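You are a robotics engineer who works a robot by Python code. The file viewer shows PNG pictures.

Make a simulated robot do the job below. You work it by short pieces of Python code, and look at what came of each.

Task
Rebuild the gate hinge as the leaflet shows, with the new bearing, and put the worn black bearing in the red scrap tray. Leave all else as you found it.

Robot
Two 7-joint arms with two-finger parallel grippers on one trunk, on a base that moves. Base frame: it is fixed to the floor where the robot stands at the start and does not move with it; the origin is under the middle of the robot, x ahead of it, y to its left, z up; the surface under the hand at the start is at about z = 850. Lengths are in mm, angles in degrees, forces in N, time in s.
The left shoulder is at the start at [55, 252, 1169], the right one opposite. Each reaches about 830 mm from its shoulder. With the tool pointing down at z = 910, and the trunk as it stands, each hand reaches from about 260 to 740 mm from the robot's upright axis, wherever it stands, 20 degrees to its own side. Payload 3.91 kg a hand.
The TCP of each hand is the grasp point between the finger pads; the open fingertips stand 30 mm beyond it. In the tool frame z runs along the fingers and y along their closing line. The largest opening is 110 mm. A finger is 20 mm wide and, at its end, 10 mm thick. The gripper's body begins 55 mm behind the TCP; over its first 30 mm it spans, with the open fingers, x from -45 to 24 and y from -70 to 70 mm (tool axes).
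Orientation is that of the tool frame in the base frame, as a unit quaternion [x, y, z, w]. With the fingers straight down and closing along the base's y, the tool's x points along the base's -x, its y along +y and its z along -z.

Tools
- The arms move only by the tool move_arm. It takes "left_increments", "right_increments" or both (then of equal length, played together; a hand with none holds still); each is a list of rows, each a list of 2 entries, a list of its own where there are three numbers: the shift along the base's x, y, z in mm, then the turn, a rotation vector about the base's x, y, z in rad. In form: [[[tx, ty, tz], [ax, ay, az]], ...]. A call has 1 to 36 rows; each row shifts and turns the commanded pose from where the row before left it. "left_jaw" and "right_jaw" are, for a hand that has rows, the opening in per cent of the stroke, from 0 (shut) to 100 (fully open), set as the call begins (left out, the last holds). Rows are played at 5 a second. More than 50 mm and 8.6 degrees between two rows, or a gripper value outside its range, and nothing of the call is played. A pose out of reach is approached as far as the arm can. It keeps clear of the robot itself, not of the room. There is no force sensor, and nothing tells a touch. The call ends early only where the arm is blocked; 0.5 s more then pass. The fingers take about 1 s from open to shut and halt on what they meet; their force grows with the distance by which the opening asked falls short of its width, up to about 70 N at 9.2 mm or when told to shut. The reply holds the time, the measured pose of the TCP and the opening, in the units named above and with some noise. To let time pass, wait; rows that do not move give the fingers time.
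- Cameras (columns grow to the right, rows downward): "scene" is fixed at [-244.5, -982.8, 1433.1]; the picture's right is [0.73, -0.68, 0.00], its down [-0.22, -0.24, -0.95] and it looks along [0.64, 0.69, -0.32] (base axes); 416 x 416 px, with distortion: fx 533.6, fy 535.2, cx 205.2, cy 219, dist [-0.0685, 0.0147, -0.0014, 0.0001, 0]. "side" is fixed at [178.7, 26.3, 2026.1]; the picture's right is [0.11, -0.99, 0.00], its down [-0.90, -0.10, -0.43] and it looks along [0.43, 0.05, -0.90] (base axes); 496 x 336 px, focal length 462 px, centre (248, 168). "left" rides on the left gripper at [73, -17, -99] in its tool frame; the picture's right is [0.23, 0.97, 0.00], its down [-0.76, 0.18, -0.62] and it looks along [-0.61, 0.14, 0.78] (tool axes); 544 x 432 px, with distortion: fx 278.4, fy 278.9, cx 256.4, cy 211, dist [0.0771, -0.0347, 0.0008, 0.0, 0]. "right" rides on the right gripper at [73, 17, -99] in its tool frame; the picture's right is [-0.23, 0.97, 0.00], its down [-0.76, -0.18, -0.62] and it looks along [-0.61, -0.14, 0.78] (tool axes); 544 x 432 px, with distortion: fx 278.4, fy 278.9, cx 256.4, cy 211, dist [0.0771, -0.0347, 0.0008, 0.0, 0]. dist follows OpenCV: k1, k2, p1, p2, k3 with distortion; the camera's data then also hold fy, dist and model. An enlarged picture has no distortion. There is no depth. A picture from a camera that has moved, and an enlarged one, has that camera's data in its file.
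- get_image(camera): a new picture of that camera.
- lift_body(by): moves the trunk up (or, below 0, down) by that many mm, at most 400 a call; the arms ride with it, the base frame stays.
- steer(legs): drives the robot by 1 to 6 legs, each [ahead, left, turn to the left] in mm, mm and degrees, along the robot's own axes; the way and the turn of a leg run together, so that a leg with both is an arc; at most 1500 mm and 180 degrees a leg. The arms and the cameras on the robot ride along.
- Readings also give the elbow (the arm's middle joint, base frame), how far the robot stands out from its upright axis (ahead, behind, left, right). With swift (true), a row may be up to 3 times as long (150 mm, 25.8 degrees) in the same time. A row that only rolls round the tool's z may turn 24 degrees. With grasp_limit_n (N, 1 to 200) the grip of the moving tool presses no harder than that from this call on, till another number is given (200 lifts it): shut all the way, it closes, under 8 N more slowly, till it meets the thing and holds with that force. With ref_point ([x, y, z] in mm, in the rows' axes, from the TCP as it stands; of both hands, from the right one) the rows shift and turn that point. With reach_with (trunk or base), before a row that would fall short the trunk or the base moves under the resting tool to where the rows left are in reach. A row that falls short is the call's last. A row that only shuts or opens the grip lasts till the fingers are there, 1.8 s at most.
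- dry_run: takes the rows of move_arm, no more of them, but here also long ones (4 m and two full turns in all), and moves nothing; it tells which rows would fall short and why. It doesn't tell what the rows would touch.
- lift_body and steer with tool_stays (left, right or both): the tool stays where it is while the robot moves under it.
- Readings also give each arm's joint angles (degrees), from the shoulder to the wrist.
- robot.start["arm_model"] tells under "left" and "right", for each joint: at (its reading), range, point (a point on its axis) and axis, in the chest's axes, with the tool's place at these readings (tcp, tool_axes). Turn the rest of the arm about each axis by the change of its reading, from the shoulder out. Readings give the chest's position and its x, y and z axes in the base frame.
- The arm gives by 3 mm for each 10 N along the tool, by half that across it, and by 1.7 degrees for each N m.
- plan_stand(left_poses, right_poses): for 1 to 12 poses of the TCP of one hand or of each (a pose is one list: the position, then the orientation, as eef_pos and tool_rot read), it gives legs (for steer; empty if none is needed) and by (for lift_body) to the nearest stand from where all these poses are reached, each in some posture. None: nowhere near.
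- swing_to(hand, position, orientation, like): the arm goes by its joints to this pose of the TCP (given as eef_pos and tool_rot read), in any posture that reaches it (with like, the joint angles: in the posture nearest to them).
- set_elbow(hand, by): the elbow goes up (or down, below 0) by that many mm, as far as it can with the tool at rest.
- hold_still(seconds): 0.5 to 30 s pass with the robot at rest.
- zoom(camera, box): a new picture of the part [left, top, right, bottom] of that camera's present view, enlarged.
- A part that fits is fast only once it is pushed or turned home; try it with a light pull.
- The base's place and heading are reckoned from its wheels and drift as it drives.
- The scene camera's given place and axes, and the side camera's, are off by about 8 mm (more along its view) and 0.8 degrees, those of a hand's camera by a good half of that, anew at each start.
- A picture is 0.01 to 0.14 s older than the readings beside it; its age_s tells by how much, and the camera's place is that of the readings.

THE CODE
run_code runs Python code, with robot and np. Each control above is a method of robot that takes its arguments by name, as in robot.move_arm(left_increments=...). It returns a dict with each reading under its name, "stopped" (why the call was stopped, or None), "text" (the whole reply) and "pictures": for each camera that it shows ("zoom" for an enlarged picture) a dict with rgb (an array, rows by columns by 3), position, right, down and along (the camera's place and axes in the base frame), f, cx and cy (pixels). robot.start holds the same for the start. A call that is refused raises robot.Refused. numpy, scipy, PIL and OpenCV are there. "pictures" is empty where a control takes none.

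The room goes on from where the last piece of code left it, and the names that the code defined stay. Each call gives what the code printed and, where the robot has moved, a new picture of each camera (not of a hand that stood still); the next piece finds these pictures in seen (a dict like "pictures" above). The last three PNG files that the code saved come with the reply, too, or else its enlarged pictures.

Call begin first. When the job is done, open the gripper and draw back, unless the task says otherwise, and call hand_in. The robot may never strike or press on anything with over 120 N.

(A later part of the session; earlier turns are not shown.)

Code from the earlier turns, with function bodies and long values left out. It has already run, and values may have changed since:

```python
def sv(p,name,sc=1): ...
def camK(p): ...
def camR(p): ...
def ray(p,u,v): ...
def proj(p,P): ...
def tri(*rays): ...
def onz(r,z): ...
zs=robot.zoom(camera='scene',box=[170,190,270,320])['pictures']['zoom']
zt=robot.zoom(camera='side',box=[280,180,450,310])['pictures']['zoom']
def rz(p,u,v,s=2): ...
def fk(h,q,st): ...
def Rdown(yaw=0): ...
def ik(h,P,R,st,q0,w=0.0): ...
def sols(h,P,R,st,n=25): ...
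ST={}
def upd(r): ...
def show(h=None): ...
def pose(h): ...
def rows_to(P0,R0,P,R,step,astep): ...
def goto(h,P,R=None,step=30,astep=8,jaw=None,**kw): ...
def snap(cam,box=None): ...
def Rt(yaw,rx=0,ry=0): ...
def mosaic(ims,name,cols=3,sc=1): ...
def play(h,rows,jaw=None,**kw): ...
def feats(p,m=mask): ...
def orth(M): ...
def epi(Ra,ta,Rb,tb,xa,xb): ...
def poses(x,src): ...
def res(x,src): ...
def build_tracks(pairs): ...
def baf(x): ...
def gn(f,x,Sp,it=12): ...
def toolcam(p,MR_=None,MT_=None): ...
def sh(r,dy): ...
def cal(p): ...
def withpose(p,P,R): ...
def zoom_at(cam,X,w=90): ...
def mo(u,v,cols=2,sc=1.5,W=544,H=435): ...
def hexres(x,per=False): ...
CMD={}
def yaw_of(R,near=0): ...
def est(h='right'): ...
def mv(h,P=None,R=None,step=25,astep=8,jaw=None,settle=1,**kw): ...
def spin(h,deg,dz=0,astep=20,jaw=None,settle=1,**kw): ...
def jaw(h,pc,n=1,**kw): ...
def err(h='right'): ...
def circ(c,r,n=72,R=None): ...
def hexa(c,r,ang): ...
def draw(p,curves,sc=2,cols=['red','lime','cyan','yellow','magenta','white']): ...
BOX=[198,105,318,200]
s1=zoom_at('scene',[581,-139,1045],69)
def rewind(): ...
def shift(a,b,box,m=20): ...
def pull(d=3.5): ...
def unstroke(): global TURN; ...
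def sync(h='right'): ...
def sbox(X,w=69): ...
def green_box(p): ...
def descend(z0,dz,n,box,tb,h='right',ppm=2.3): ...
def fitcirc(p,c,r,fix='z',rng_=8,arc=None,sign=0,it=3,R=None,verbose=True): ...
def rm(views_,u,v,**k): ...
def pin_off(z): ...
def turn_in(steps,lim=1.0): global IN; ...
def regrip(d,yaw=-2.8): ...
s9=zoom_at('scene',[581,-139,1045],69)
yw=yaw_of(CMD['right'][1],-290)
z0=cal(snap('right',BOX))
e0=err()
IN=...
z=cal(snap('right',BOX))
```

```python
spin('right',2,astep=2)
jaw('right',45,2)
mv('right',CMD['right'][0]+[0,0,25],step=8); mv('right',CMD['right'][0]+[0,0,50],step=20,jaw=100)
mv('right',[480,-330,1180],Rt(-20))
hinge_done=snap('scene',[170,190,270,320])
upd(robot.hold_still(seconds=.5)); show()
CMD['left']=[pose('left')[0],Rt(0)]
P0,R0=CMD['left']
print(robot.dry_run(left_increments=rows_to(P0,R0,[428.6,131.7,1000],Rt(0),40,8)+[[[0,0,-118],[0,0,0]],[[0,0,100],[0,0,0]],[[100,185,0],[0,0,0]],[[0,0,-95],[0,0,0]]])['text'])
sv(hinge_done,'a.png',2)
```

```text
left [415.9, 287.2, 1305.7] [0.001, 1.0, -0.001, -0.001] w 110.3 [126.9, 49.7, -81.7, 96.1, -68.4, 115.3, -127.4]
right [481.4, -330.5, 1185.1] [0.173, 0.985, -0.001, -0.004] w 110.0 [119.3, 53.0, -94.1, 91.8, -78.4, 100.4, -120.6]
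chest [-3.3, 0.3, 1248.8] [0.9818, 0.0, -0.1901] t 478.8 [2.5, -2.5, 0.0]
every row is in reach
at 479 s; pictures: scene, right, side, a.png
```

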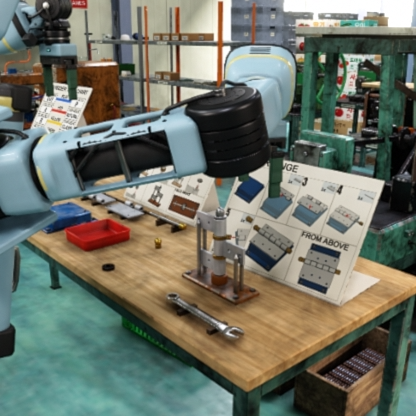

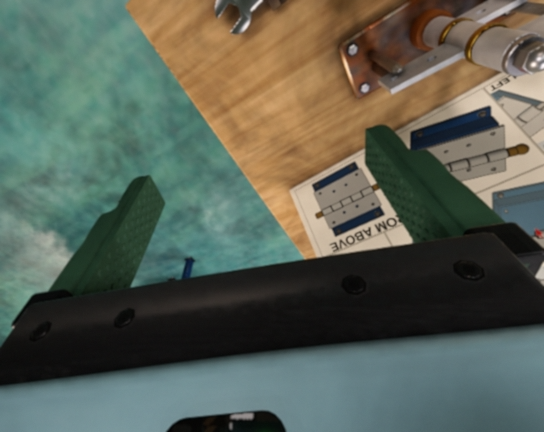

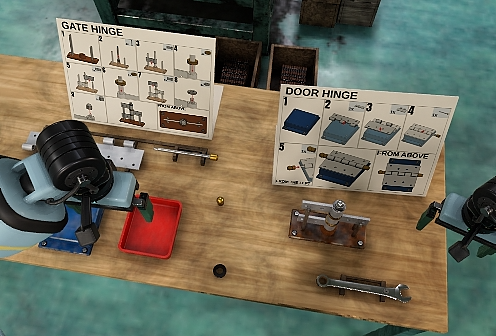

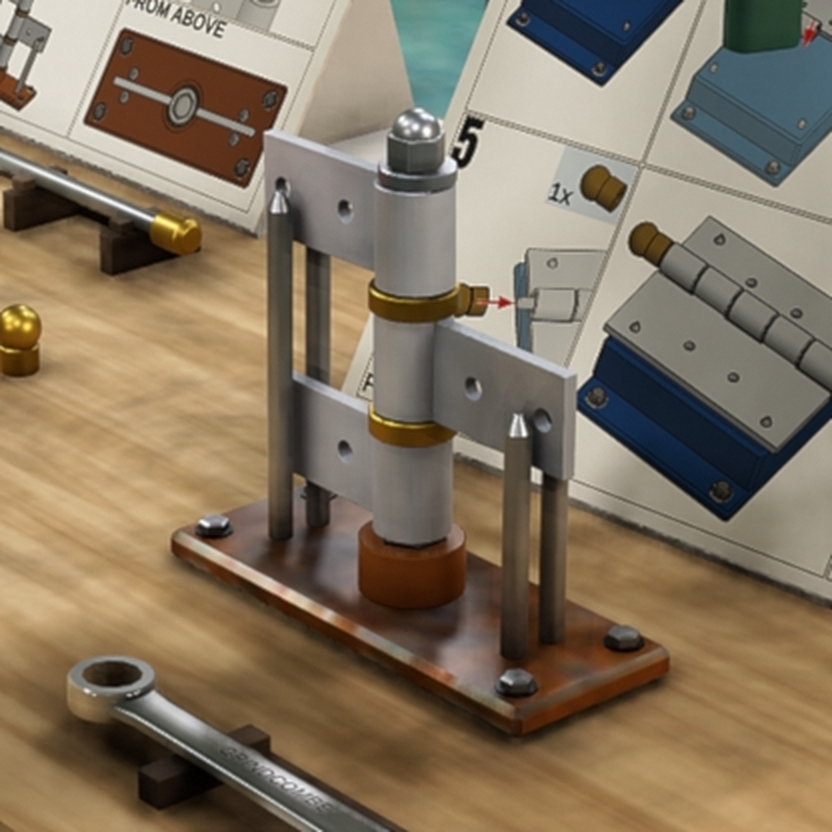

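```python
pl=snap('left'); ps=snap('side')
print('bearing',onz(ray(pl,161,28),859),onz(ray(ps,219.5,270),862))
print('tray rim L',[onz(ray(pl,u,v),880) for u,v in[(237,60),(312,84),(285,162),(220,147)]])
print('tray rim side',[onz(ray(ps,u,v),884) for u,v in[(133,196),(182,202),(168,258),(118,248)]])
mv('left',[428.6,131.7,1050],Rt(0),step=30,jaw=60); print(sync('left'))
mv('left',[428.6,131.7,905],step=20,settle=2); print(sync('left')); show('left')
zl_=snap('left',[180,80,340,208]); sv(draw(zl_,[circ([428.6,131.7,859],16.7)]),'a.png')
bx=sbox([430,130,875],69); sv(snap('scene',bx),'b.png',2)
```

```text
bearing [433.45 132.42 859.  ] [440.92 128.75 862.  ]
tray rim L [array([445.22, 259.95, 880.  ]), array([452.26, 394.14, 880.  ]), array([607.9 , 392.13, 880.  ]), array([605.01, 254.04, 880.  ])]
tray rim side [array([605.83, 383.65, 884.  ]), array([603.72, 250.84, 884.  ]), array([451.23, 259.44, 884.  ]), array([462.19, 390.12, 884.  ])]
[ 0.9  -2.9   0.    0.    0.11 -0.11]
[-0.7   1.    2.4   0.    0.11 -0.11]
left [427.9, 132.7, 907.4] [0.001, 1.0, 0.0, -0.001] w 65.7 [94.3, 31.1, -107.8, 100.9, -99.8, 70.5, -107.6]
chest [-3.3, 0.1, 1250.7] [0.9823, 0.0, -0.1874] t 484.0 [2.5, -2.5, 0.0]
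at 484 s; pictures: scene, left, side, a.png, b.png
```

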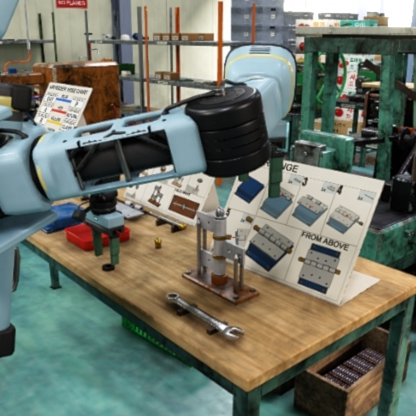

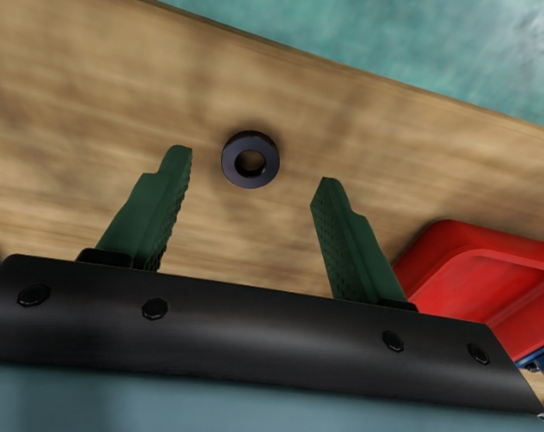

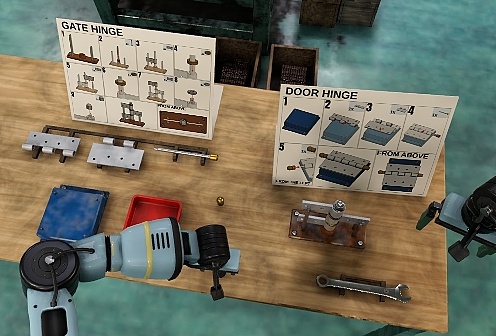

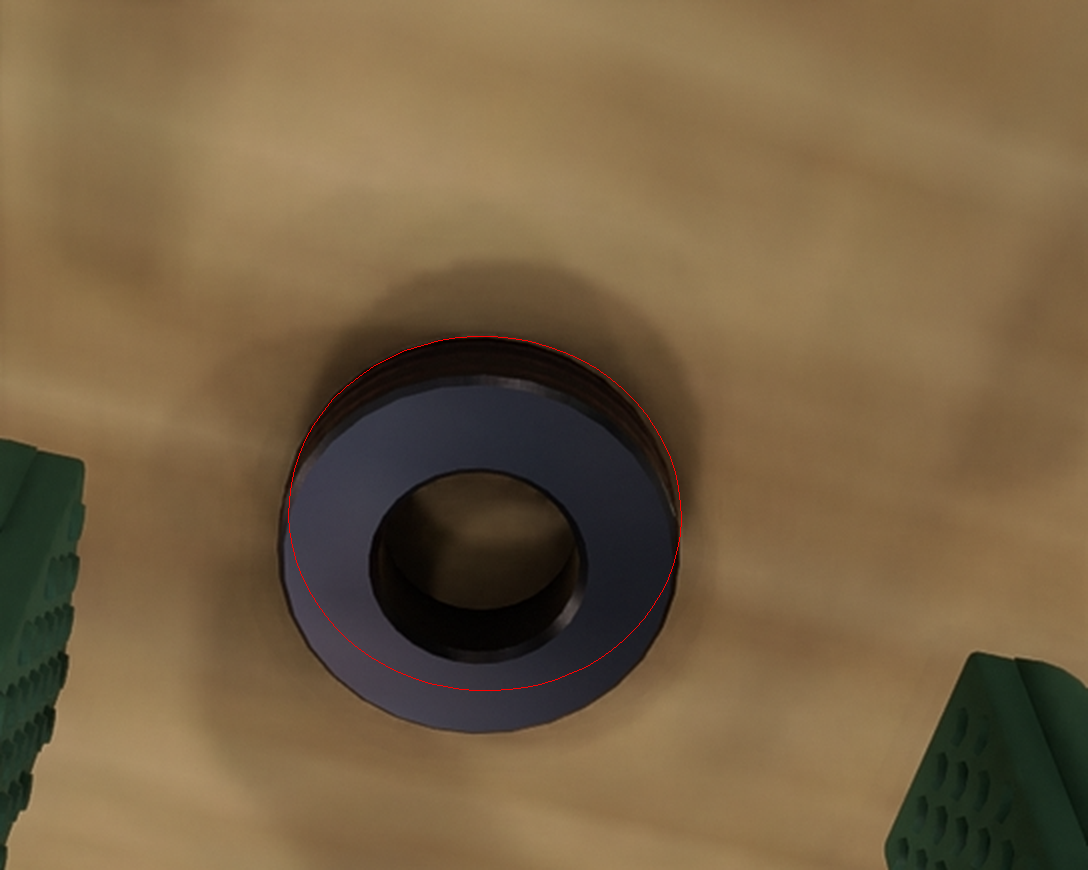

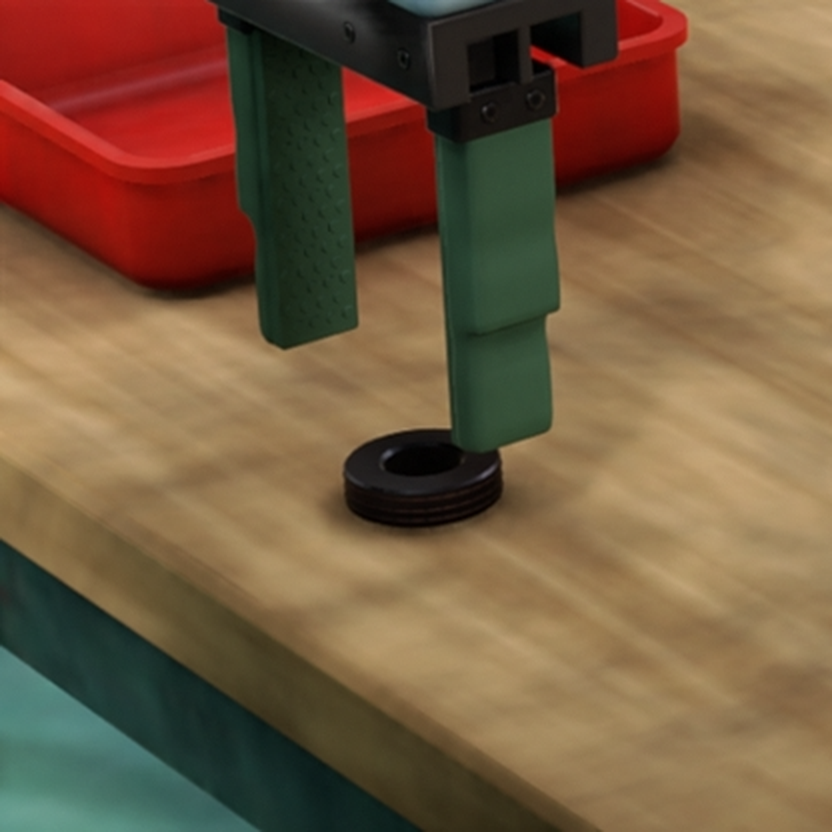

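```python
mv('left',[430,131.5,888],step=8,settle=2); print(err('left'))
mv('left',[430,131.5,883.5],step=2,settle=2); print(err('left')); show('left')
sv(snap('left',[170,100,340,235]),'a.png',1.5); sv(snap('scene',bx),'b.png',2)
```

```text
[-0.7   0.7  -2.2   0.    0.23 -0.11]
[-1.    1.1  -1.5   0.    0.23 -0.11]
left [429.0, 132.6, 882.0] [0.001, 1.0, 0.0, -0.002] w 65.7 [91.8, 29.9, -108.6, 98.2, -101.6, 68.6, -108.3]
chest [-3.1, 0.1, 1250.7] [0.9822, 0.0, -0.1876] t 486.2 [2.5, -2.5, 0.0]
at 486 s; pictures: scene, left, side, a.png, b.png
```

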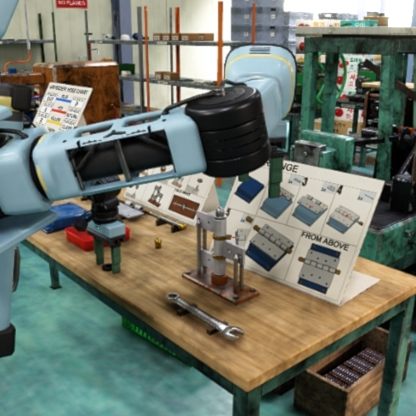

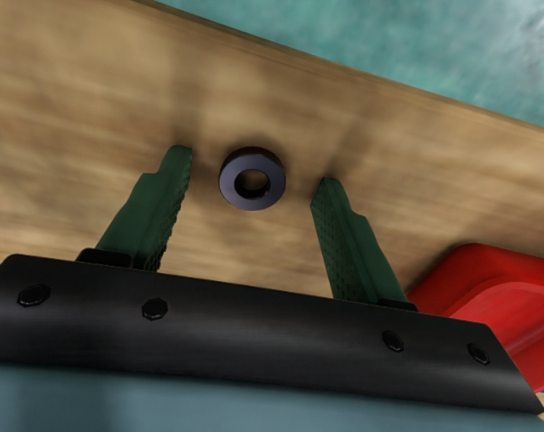

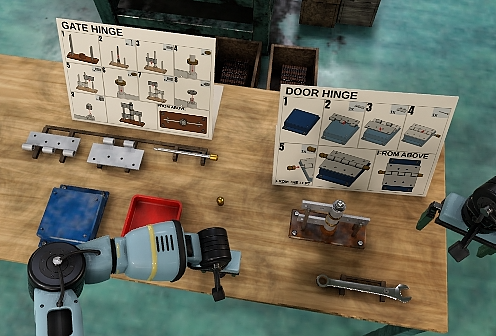

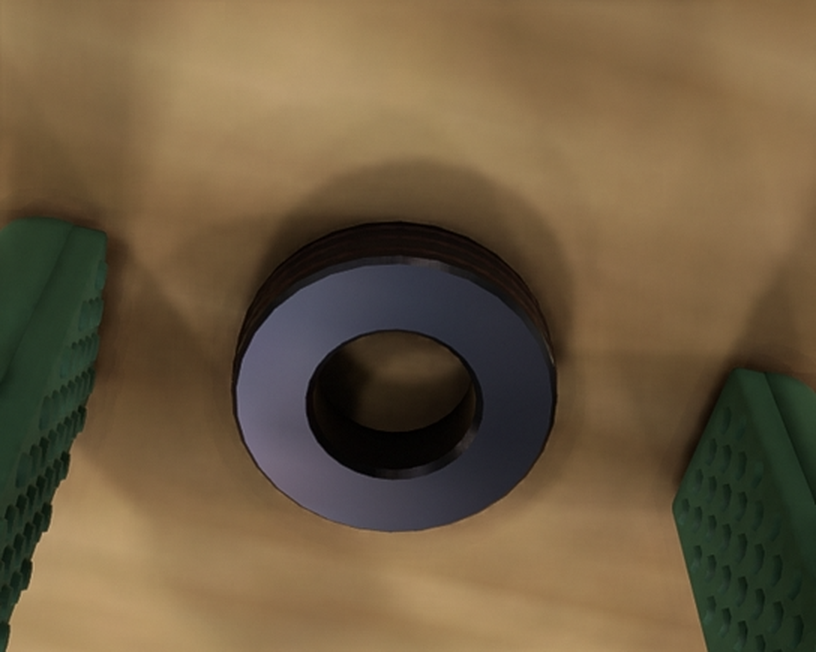

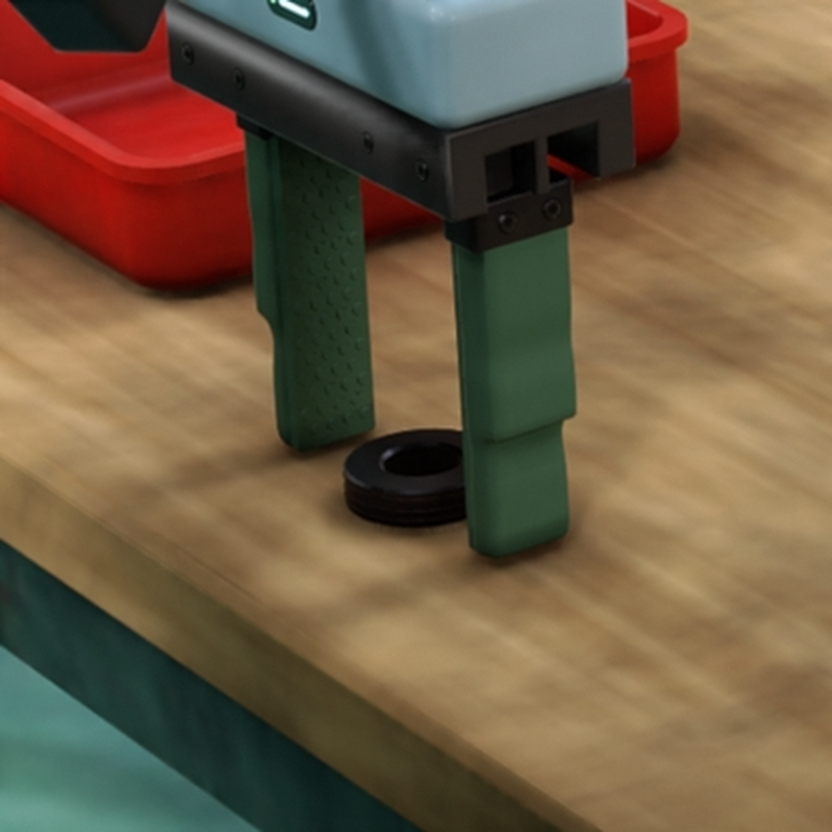

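```python
jaw('left',0,2,grasp_limit_n=30); print(ST['left_width'])
mv('left',CMD['left'][0]+[0,0,20],step=6); print(ST['left_width'])
mv('left',[430,131.5,975],step=25)
mv('left',[524,324,975],step=25); print(sync('left'))
mv('left',[524,324,900],step=12,settle=2); print(sync('left')); show('left')
bx=sbox([524,324,900],80); sv(snap('scene',bx),'b.png',2)
```

```text
33.1
33.1
[ 0.7   1.4  -0.9   0.    0.   -0.11]
[-2.2  -0.5  -2.2   0.    0.   -0.11]
left [521.8, 323.5, 897.8] [0.001, 1.0, 0.0, 0.0] w 33.1 [92.9, 44.2, -105.4, 78.3, -91.6, 68.3, -144.9]
chest [-2.8, 0.1, 1250.3] [0.9819, 0.0, -0.1895] t 495.2 [2.5, -2.5, 0.0]
at 495 s; pictures: scene, left, side, b.png
```

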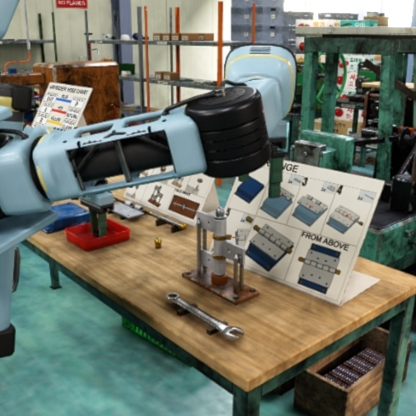

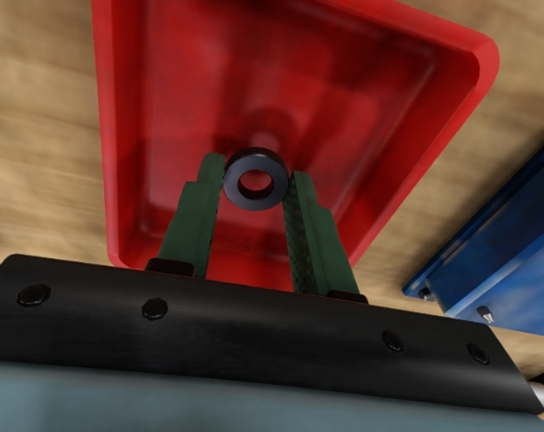

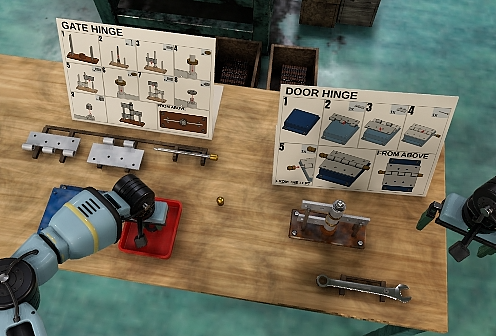

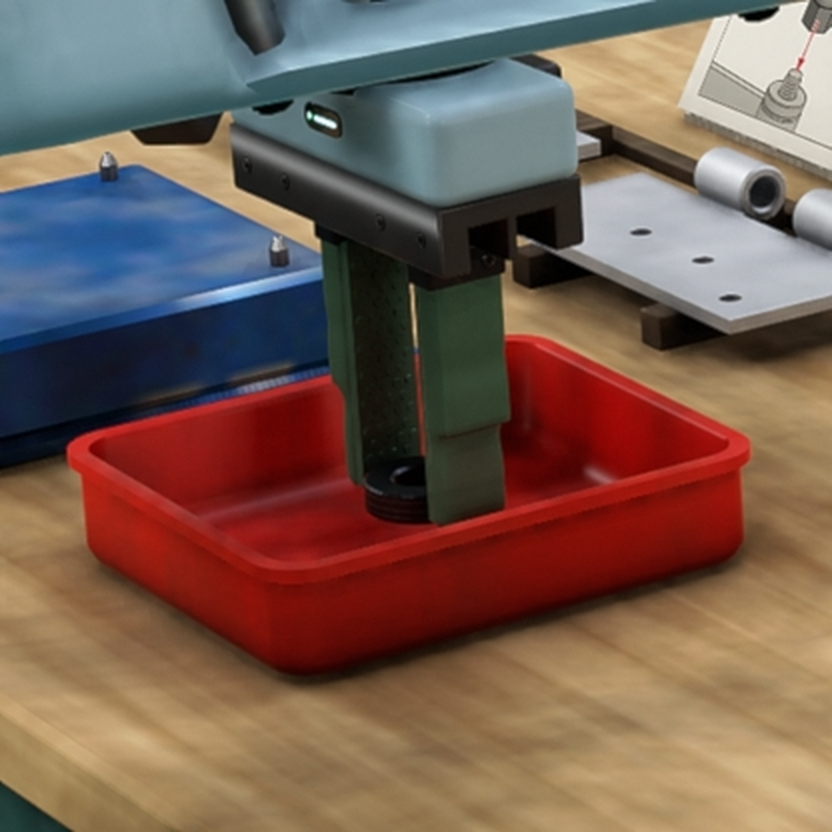

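```python
mv('left',CMD['left'][0]-[0,0,6],step=3,settle=2)
hit,ims=descend(None,2,7,bx,(150,75,280,150),h='left',ppm=1.6)
if hit:
    mv('left',CMD['left'][0]+[0,0,1.0])
    jaw('left',50,2)
    mv('left',CMD['left'][0]+[0,0,30],step=10); mv('left',CMD['left'][0]+[0,0,90],step=25)
    sv(snap('left'),'a.png',1.5)
    mv('left',[420,300,1200],step=30,jaw=100); show()
```

```text
cmd 889.8 px [0.07 2.62] 0.983 est z 890.0 [0.4 0.5] [ 0.    0.   -0.11] 33.1
cmd 887.8 px [0.08 3.84] 0.976 est z 886.9 [-0.1 -0.9] [ 0.    0.   -0.11] 33.1
cmd 885.8 px [1.94 1.94] 0.99 est z 886.4 [-0.1 -0.6] [ 0.    0.   -0.11] 33.1
cmd 883.8 px [0.26 0.26] 0.997 est z 886.5 [1.7 0.3] [0. 0. 0.] 33.1
left [421.3, 300.2, 1200.7] [0.0, 1.0, 0.0, 0.001] w 109.8 [124.6, 56.8, -94.9, 106.6, -73.4, 100.4, -129.3]
right [481.2, -330.6, 1184.8] [0.173, 0.985, -0.001, -0.004] w 110.0 [119.4, 53.0, -94.0, 91.8, -78.4, 100.5, -120.6]
chest [-2.6, -0.5, 1249.8] [0.9815, 0.0, -0.1914] t 504.9 [2.5, -2.5, 0.0]
at 505 s; pictures: scene, left, side, a.png
```

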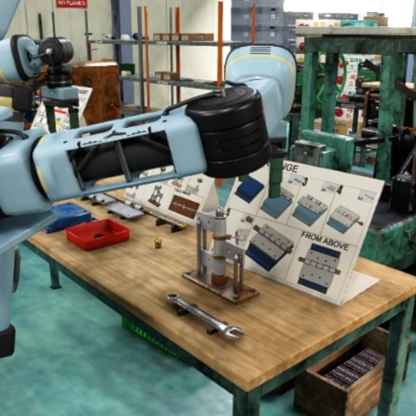

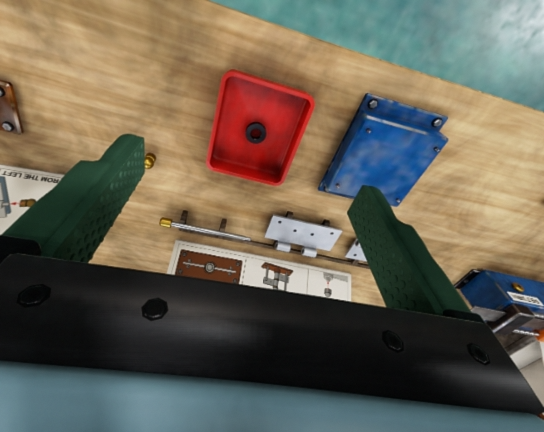

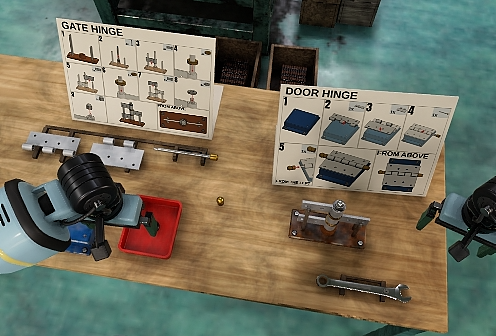

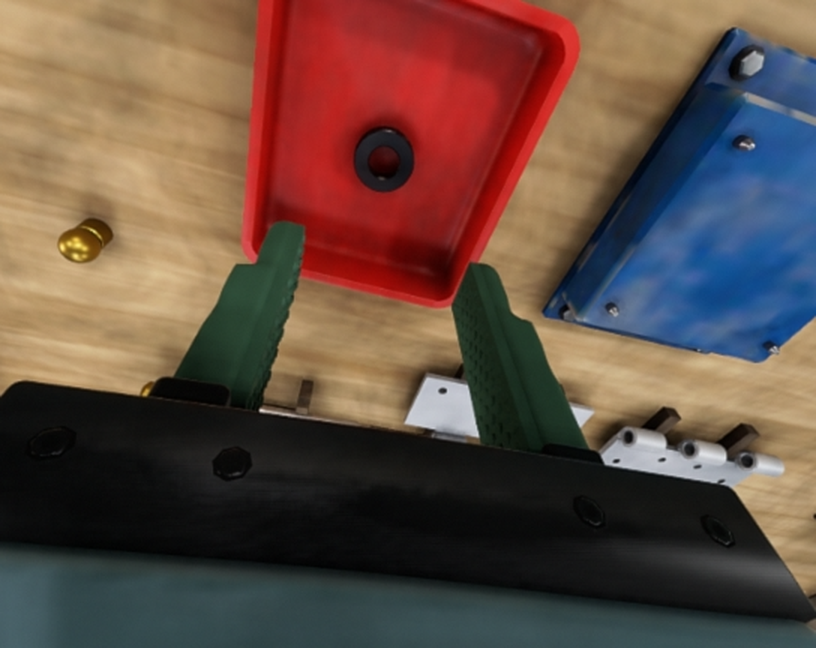

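```python
mv('right',CMD['right'][0]+[-50,0,30])
upd(robot.hold_still(seconds=3)); show()
f1=snap('scene',[170,190,270,320]); f2=snap('side',[280,180,450,310]); f3=snap('side'); f4=snap('scene',[195,205,264,295])
mosaic([zs,f1],'a.png',2,2); mosaic([zt,f2,robot.start['pictures']['side'],f3],'b.png',2,1.6); sv(snap('side',[100,70,215,145]),'c.png',2)
```

```text
left [421.1, 300.1, 1200.5] [0.0, 1.0, 0.0, 0.001] w 109.8 [124.4, 56.8, -95.0, 106.6, -73.5, 100.3, -129.3]
right [433.0, -331.6, 1216.8] [0.173, 0.985, -0.001, -0.004] w 110.0 [124.5, 58.2, -93.3, 101.2, -74.2, 104.0, -115.5]
chest [-3.1, -0.6, 1250.1] [0.9818, 0.0, -0.19] t 509.1 [2.5, -2.5, 0.0]
at 509 s; pictures: scene, right, side, a.png, b.png, c.png
```

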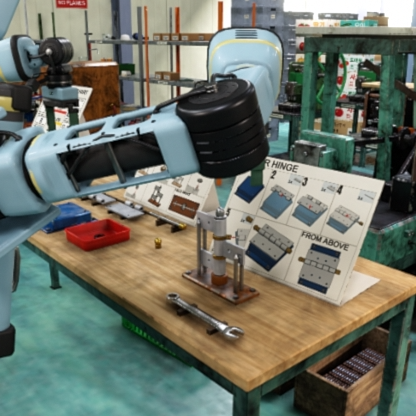

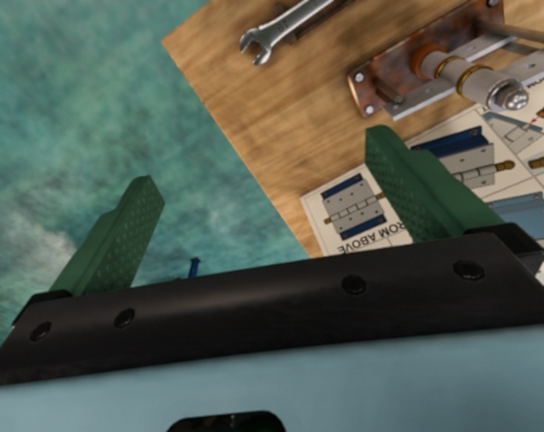

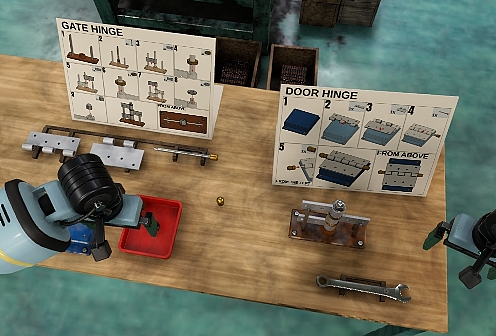

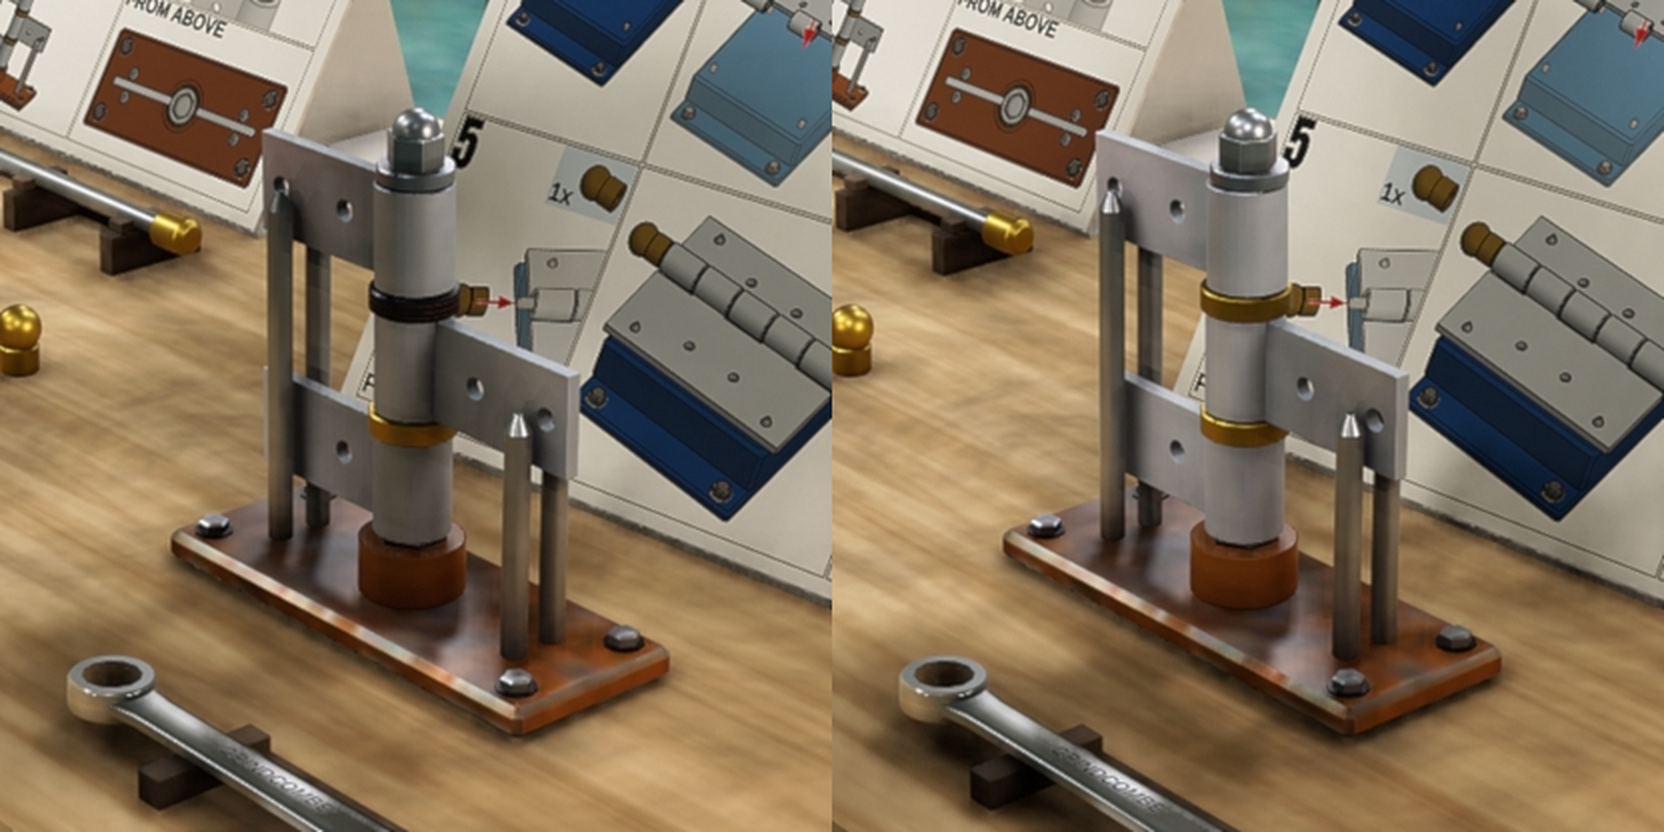

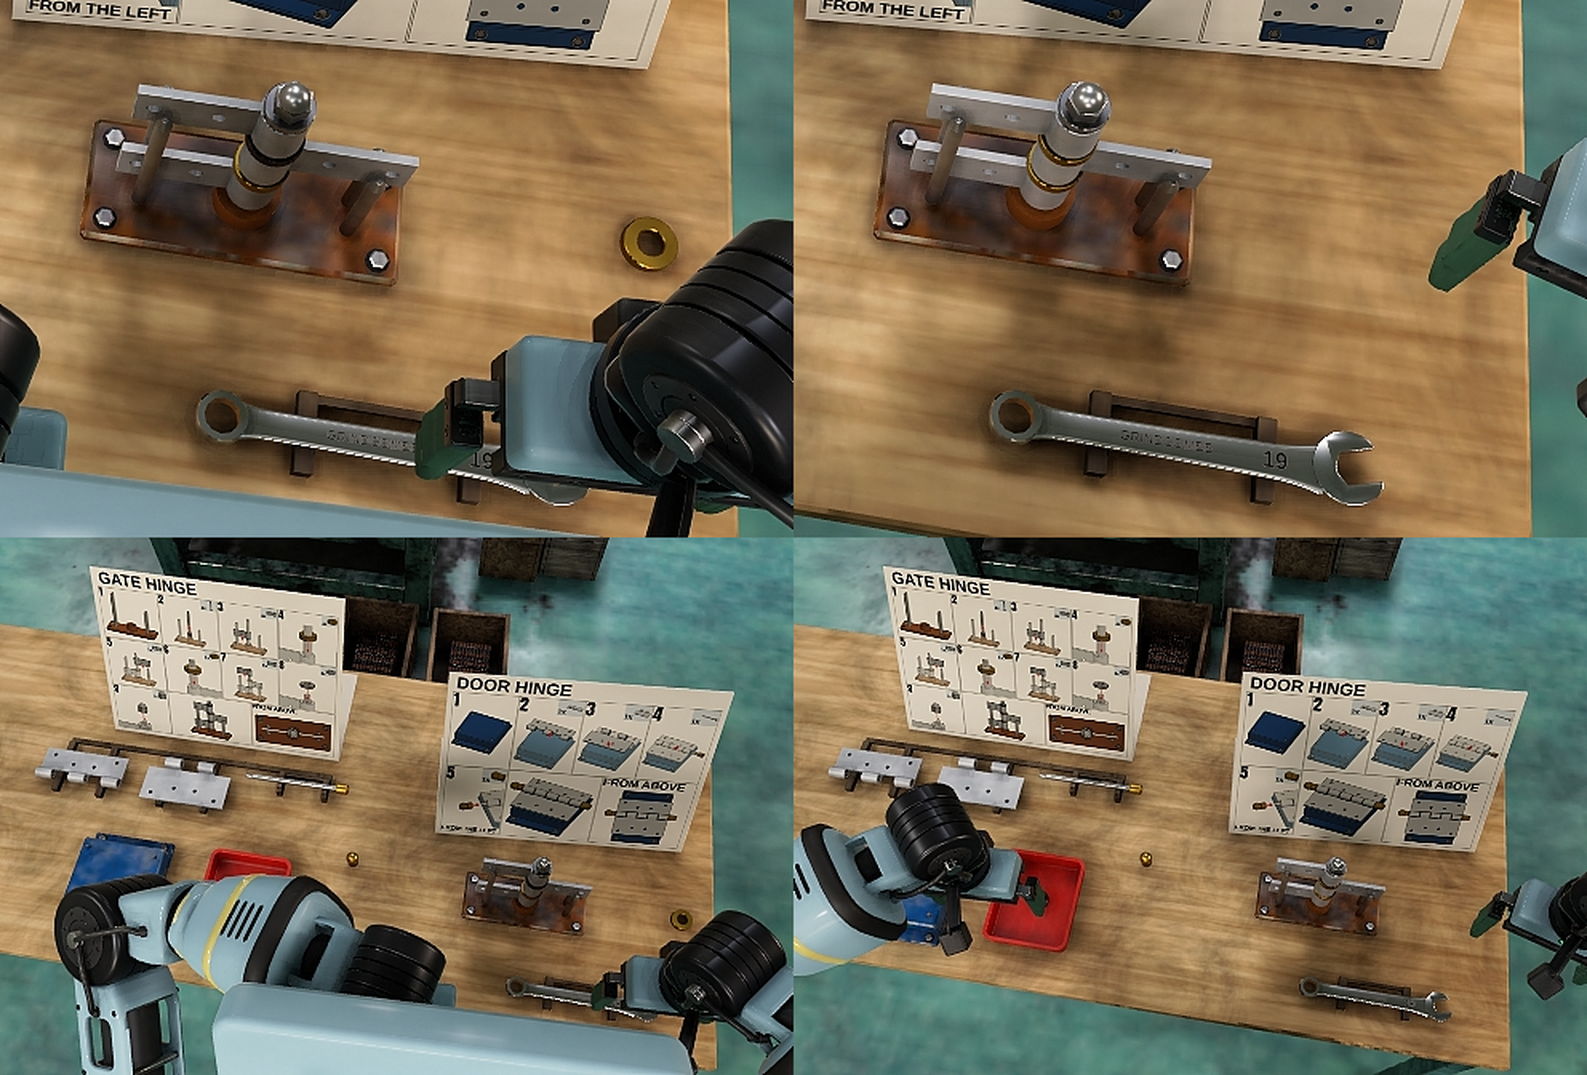

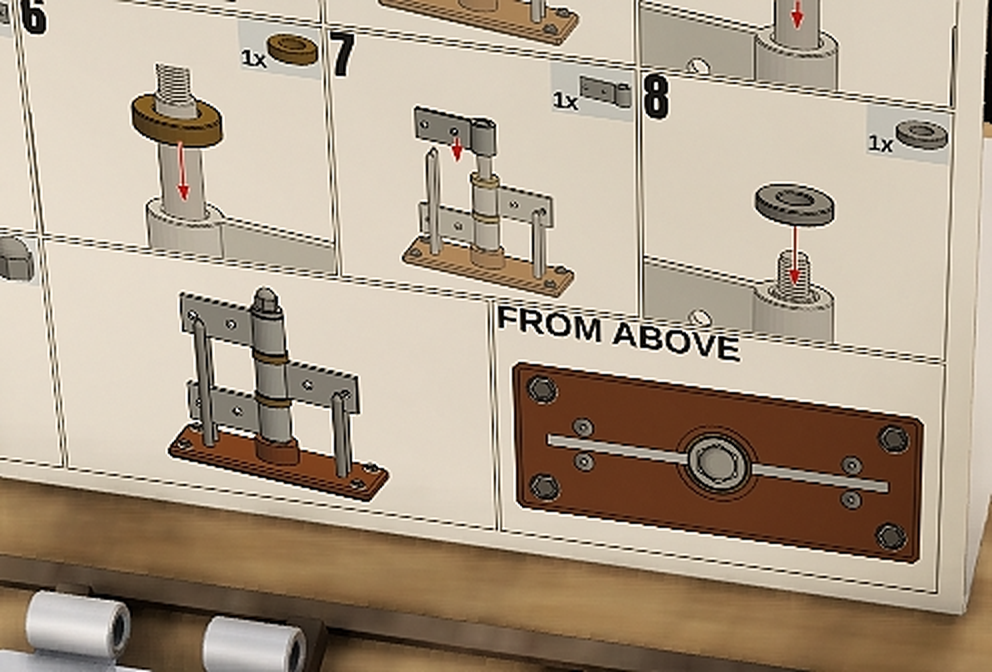

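Request:
hand_in()

```text
Handed in.
```

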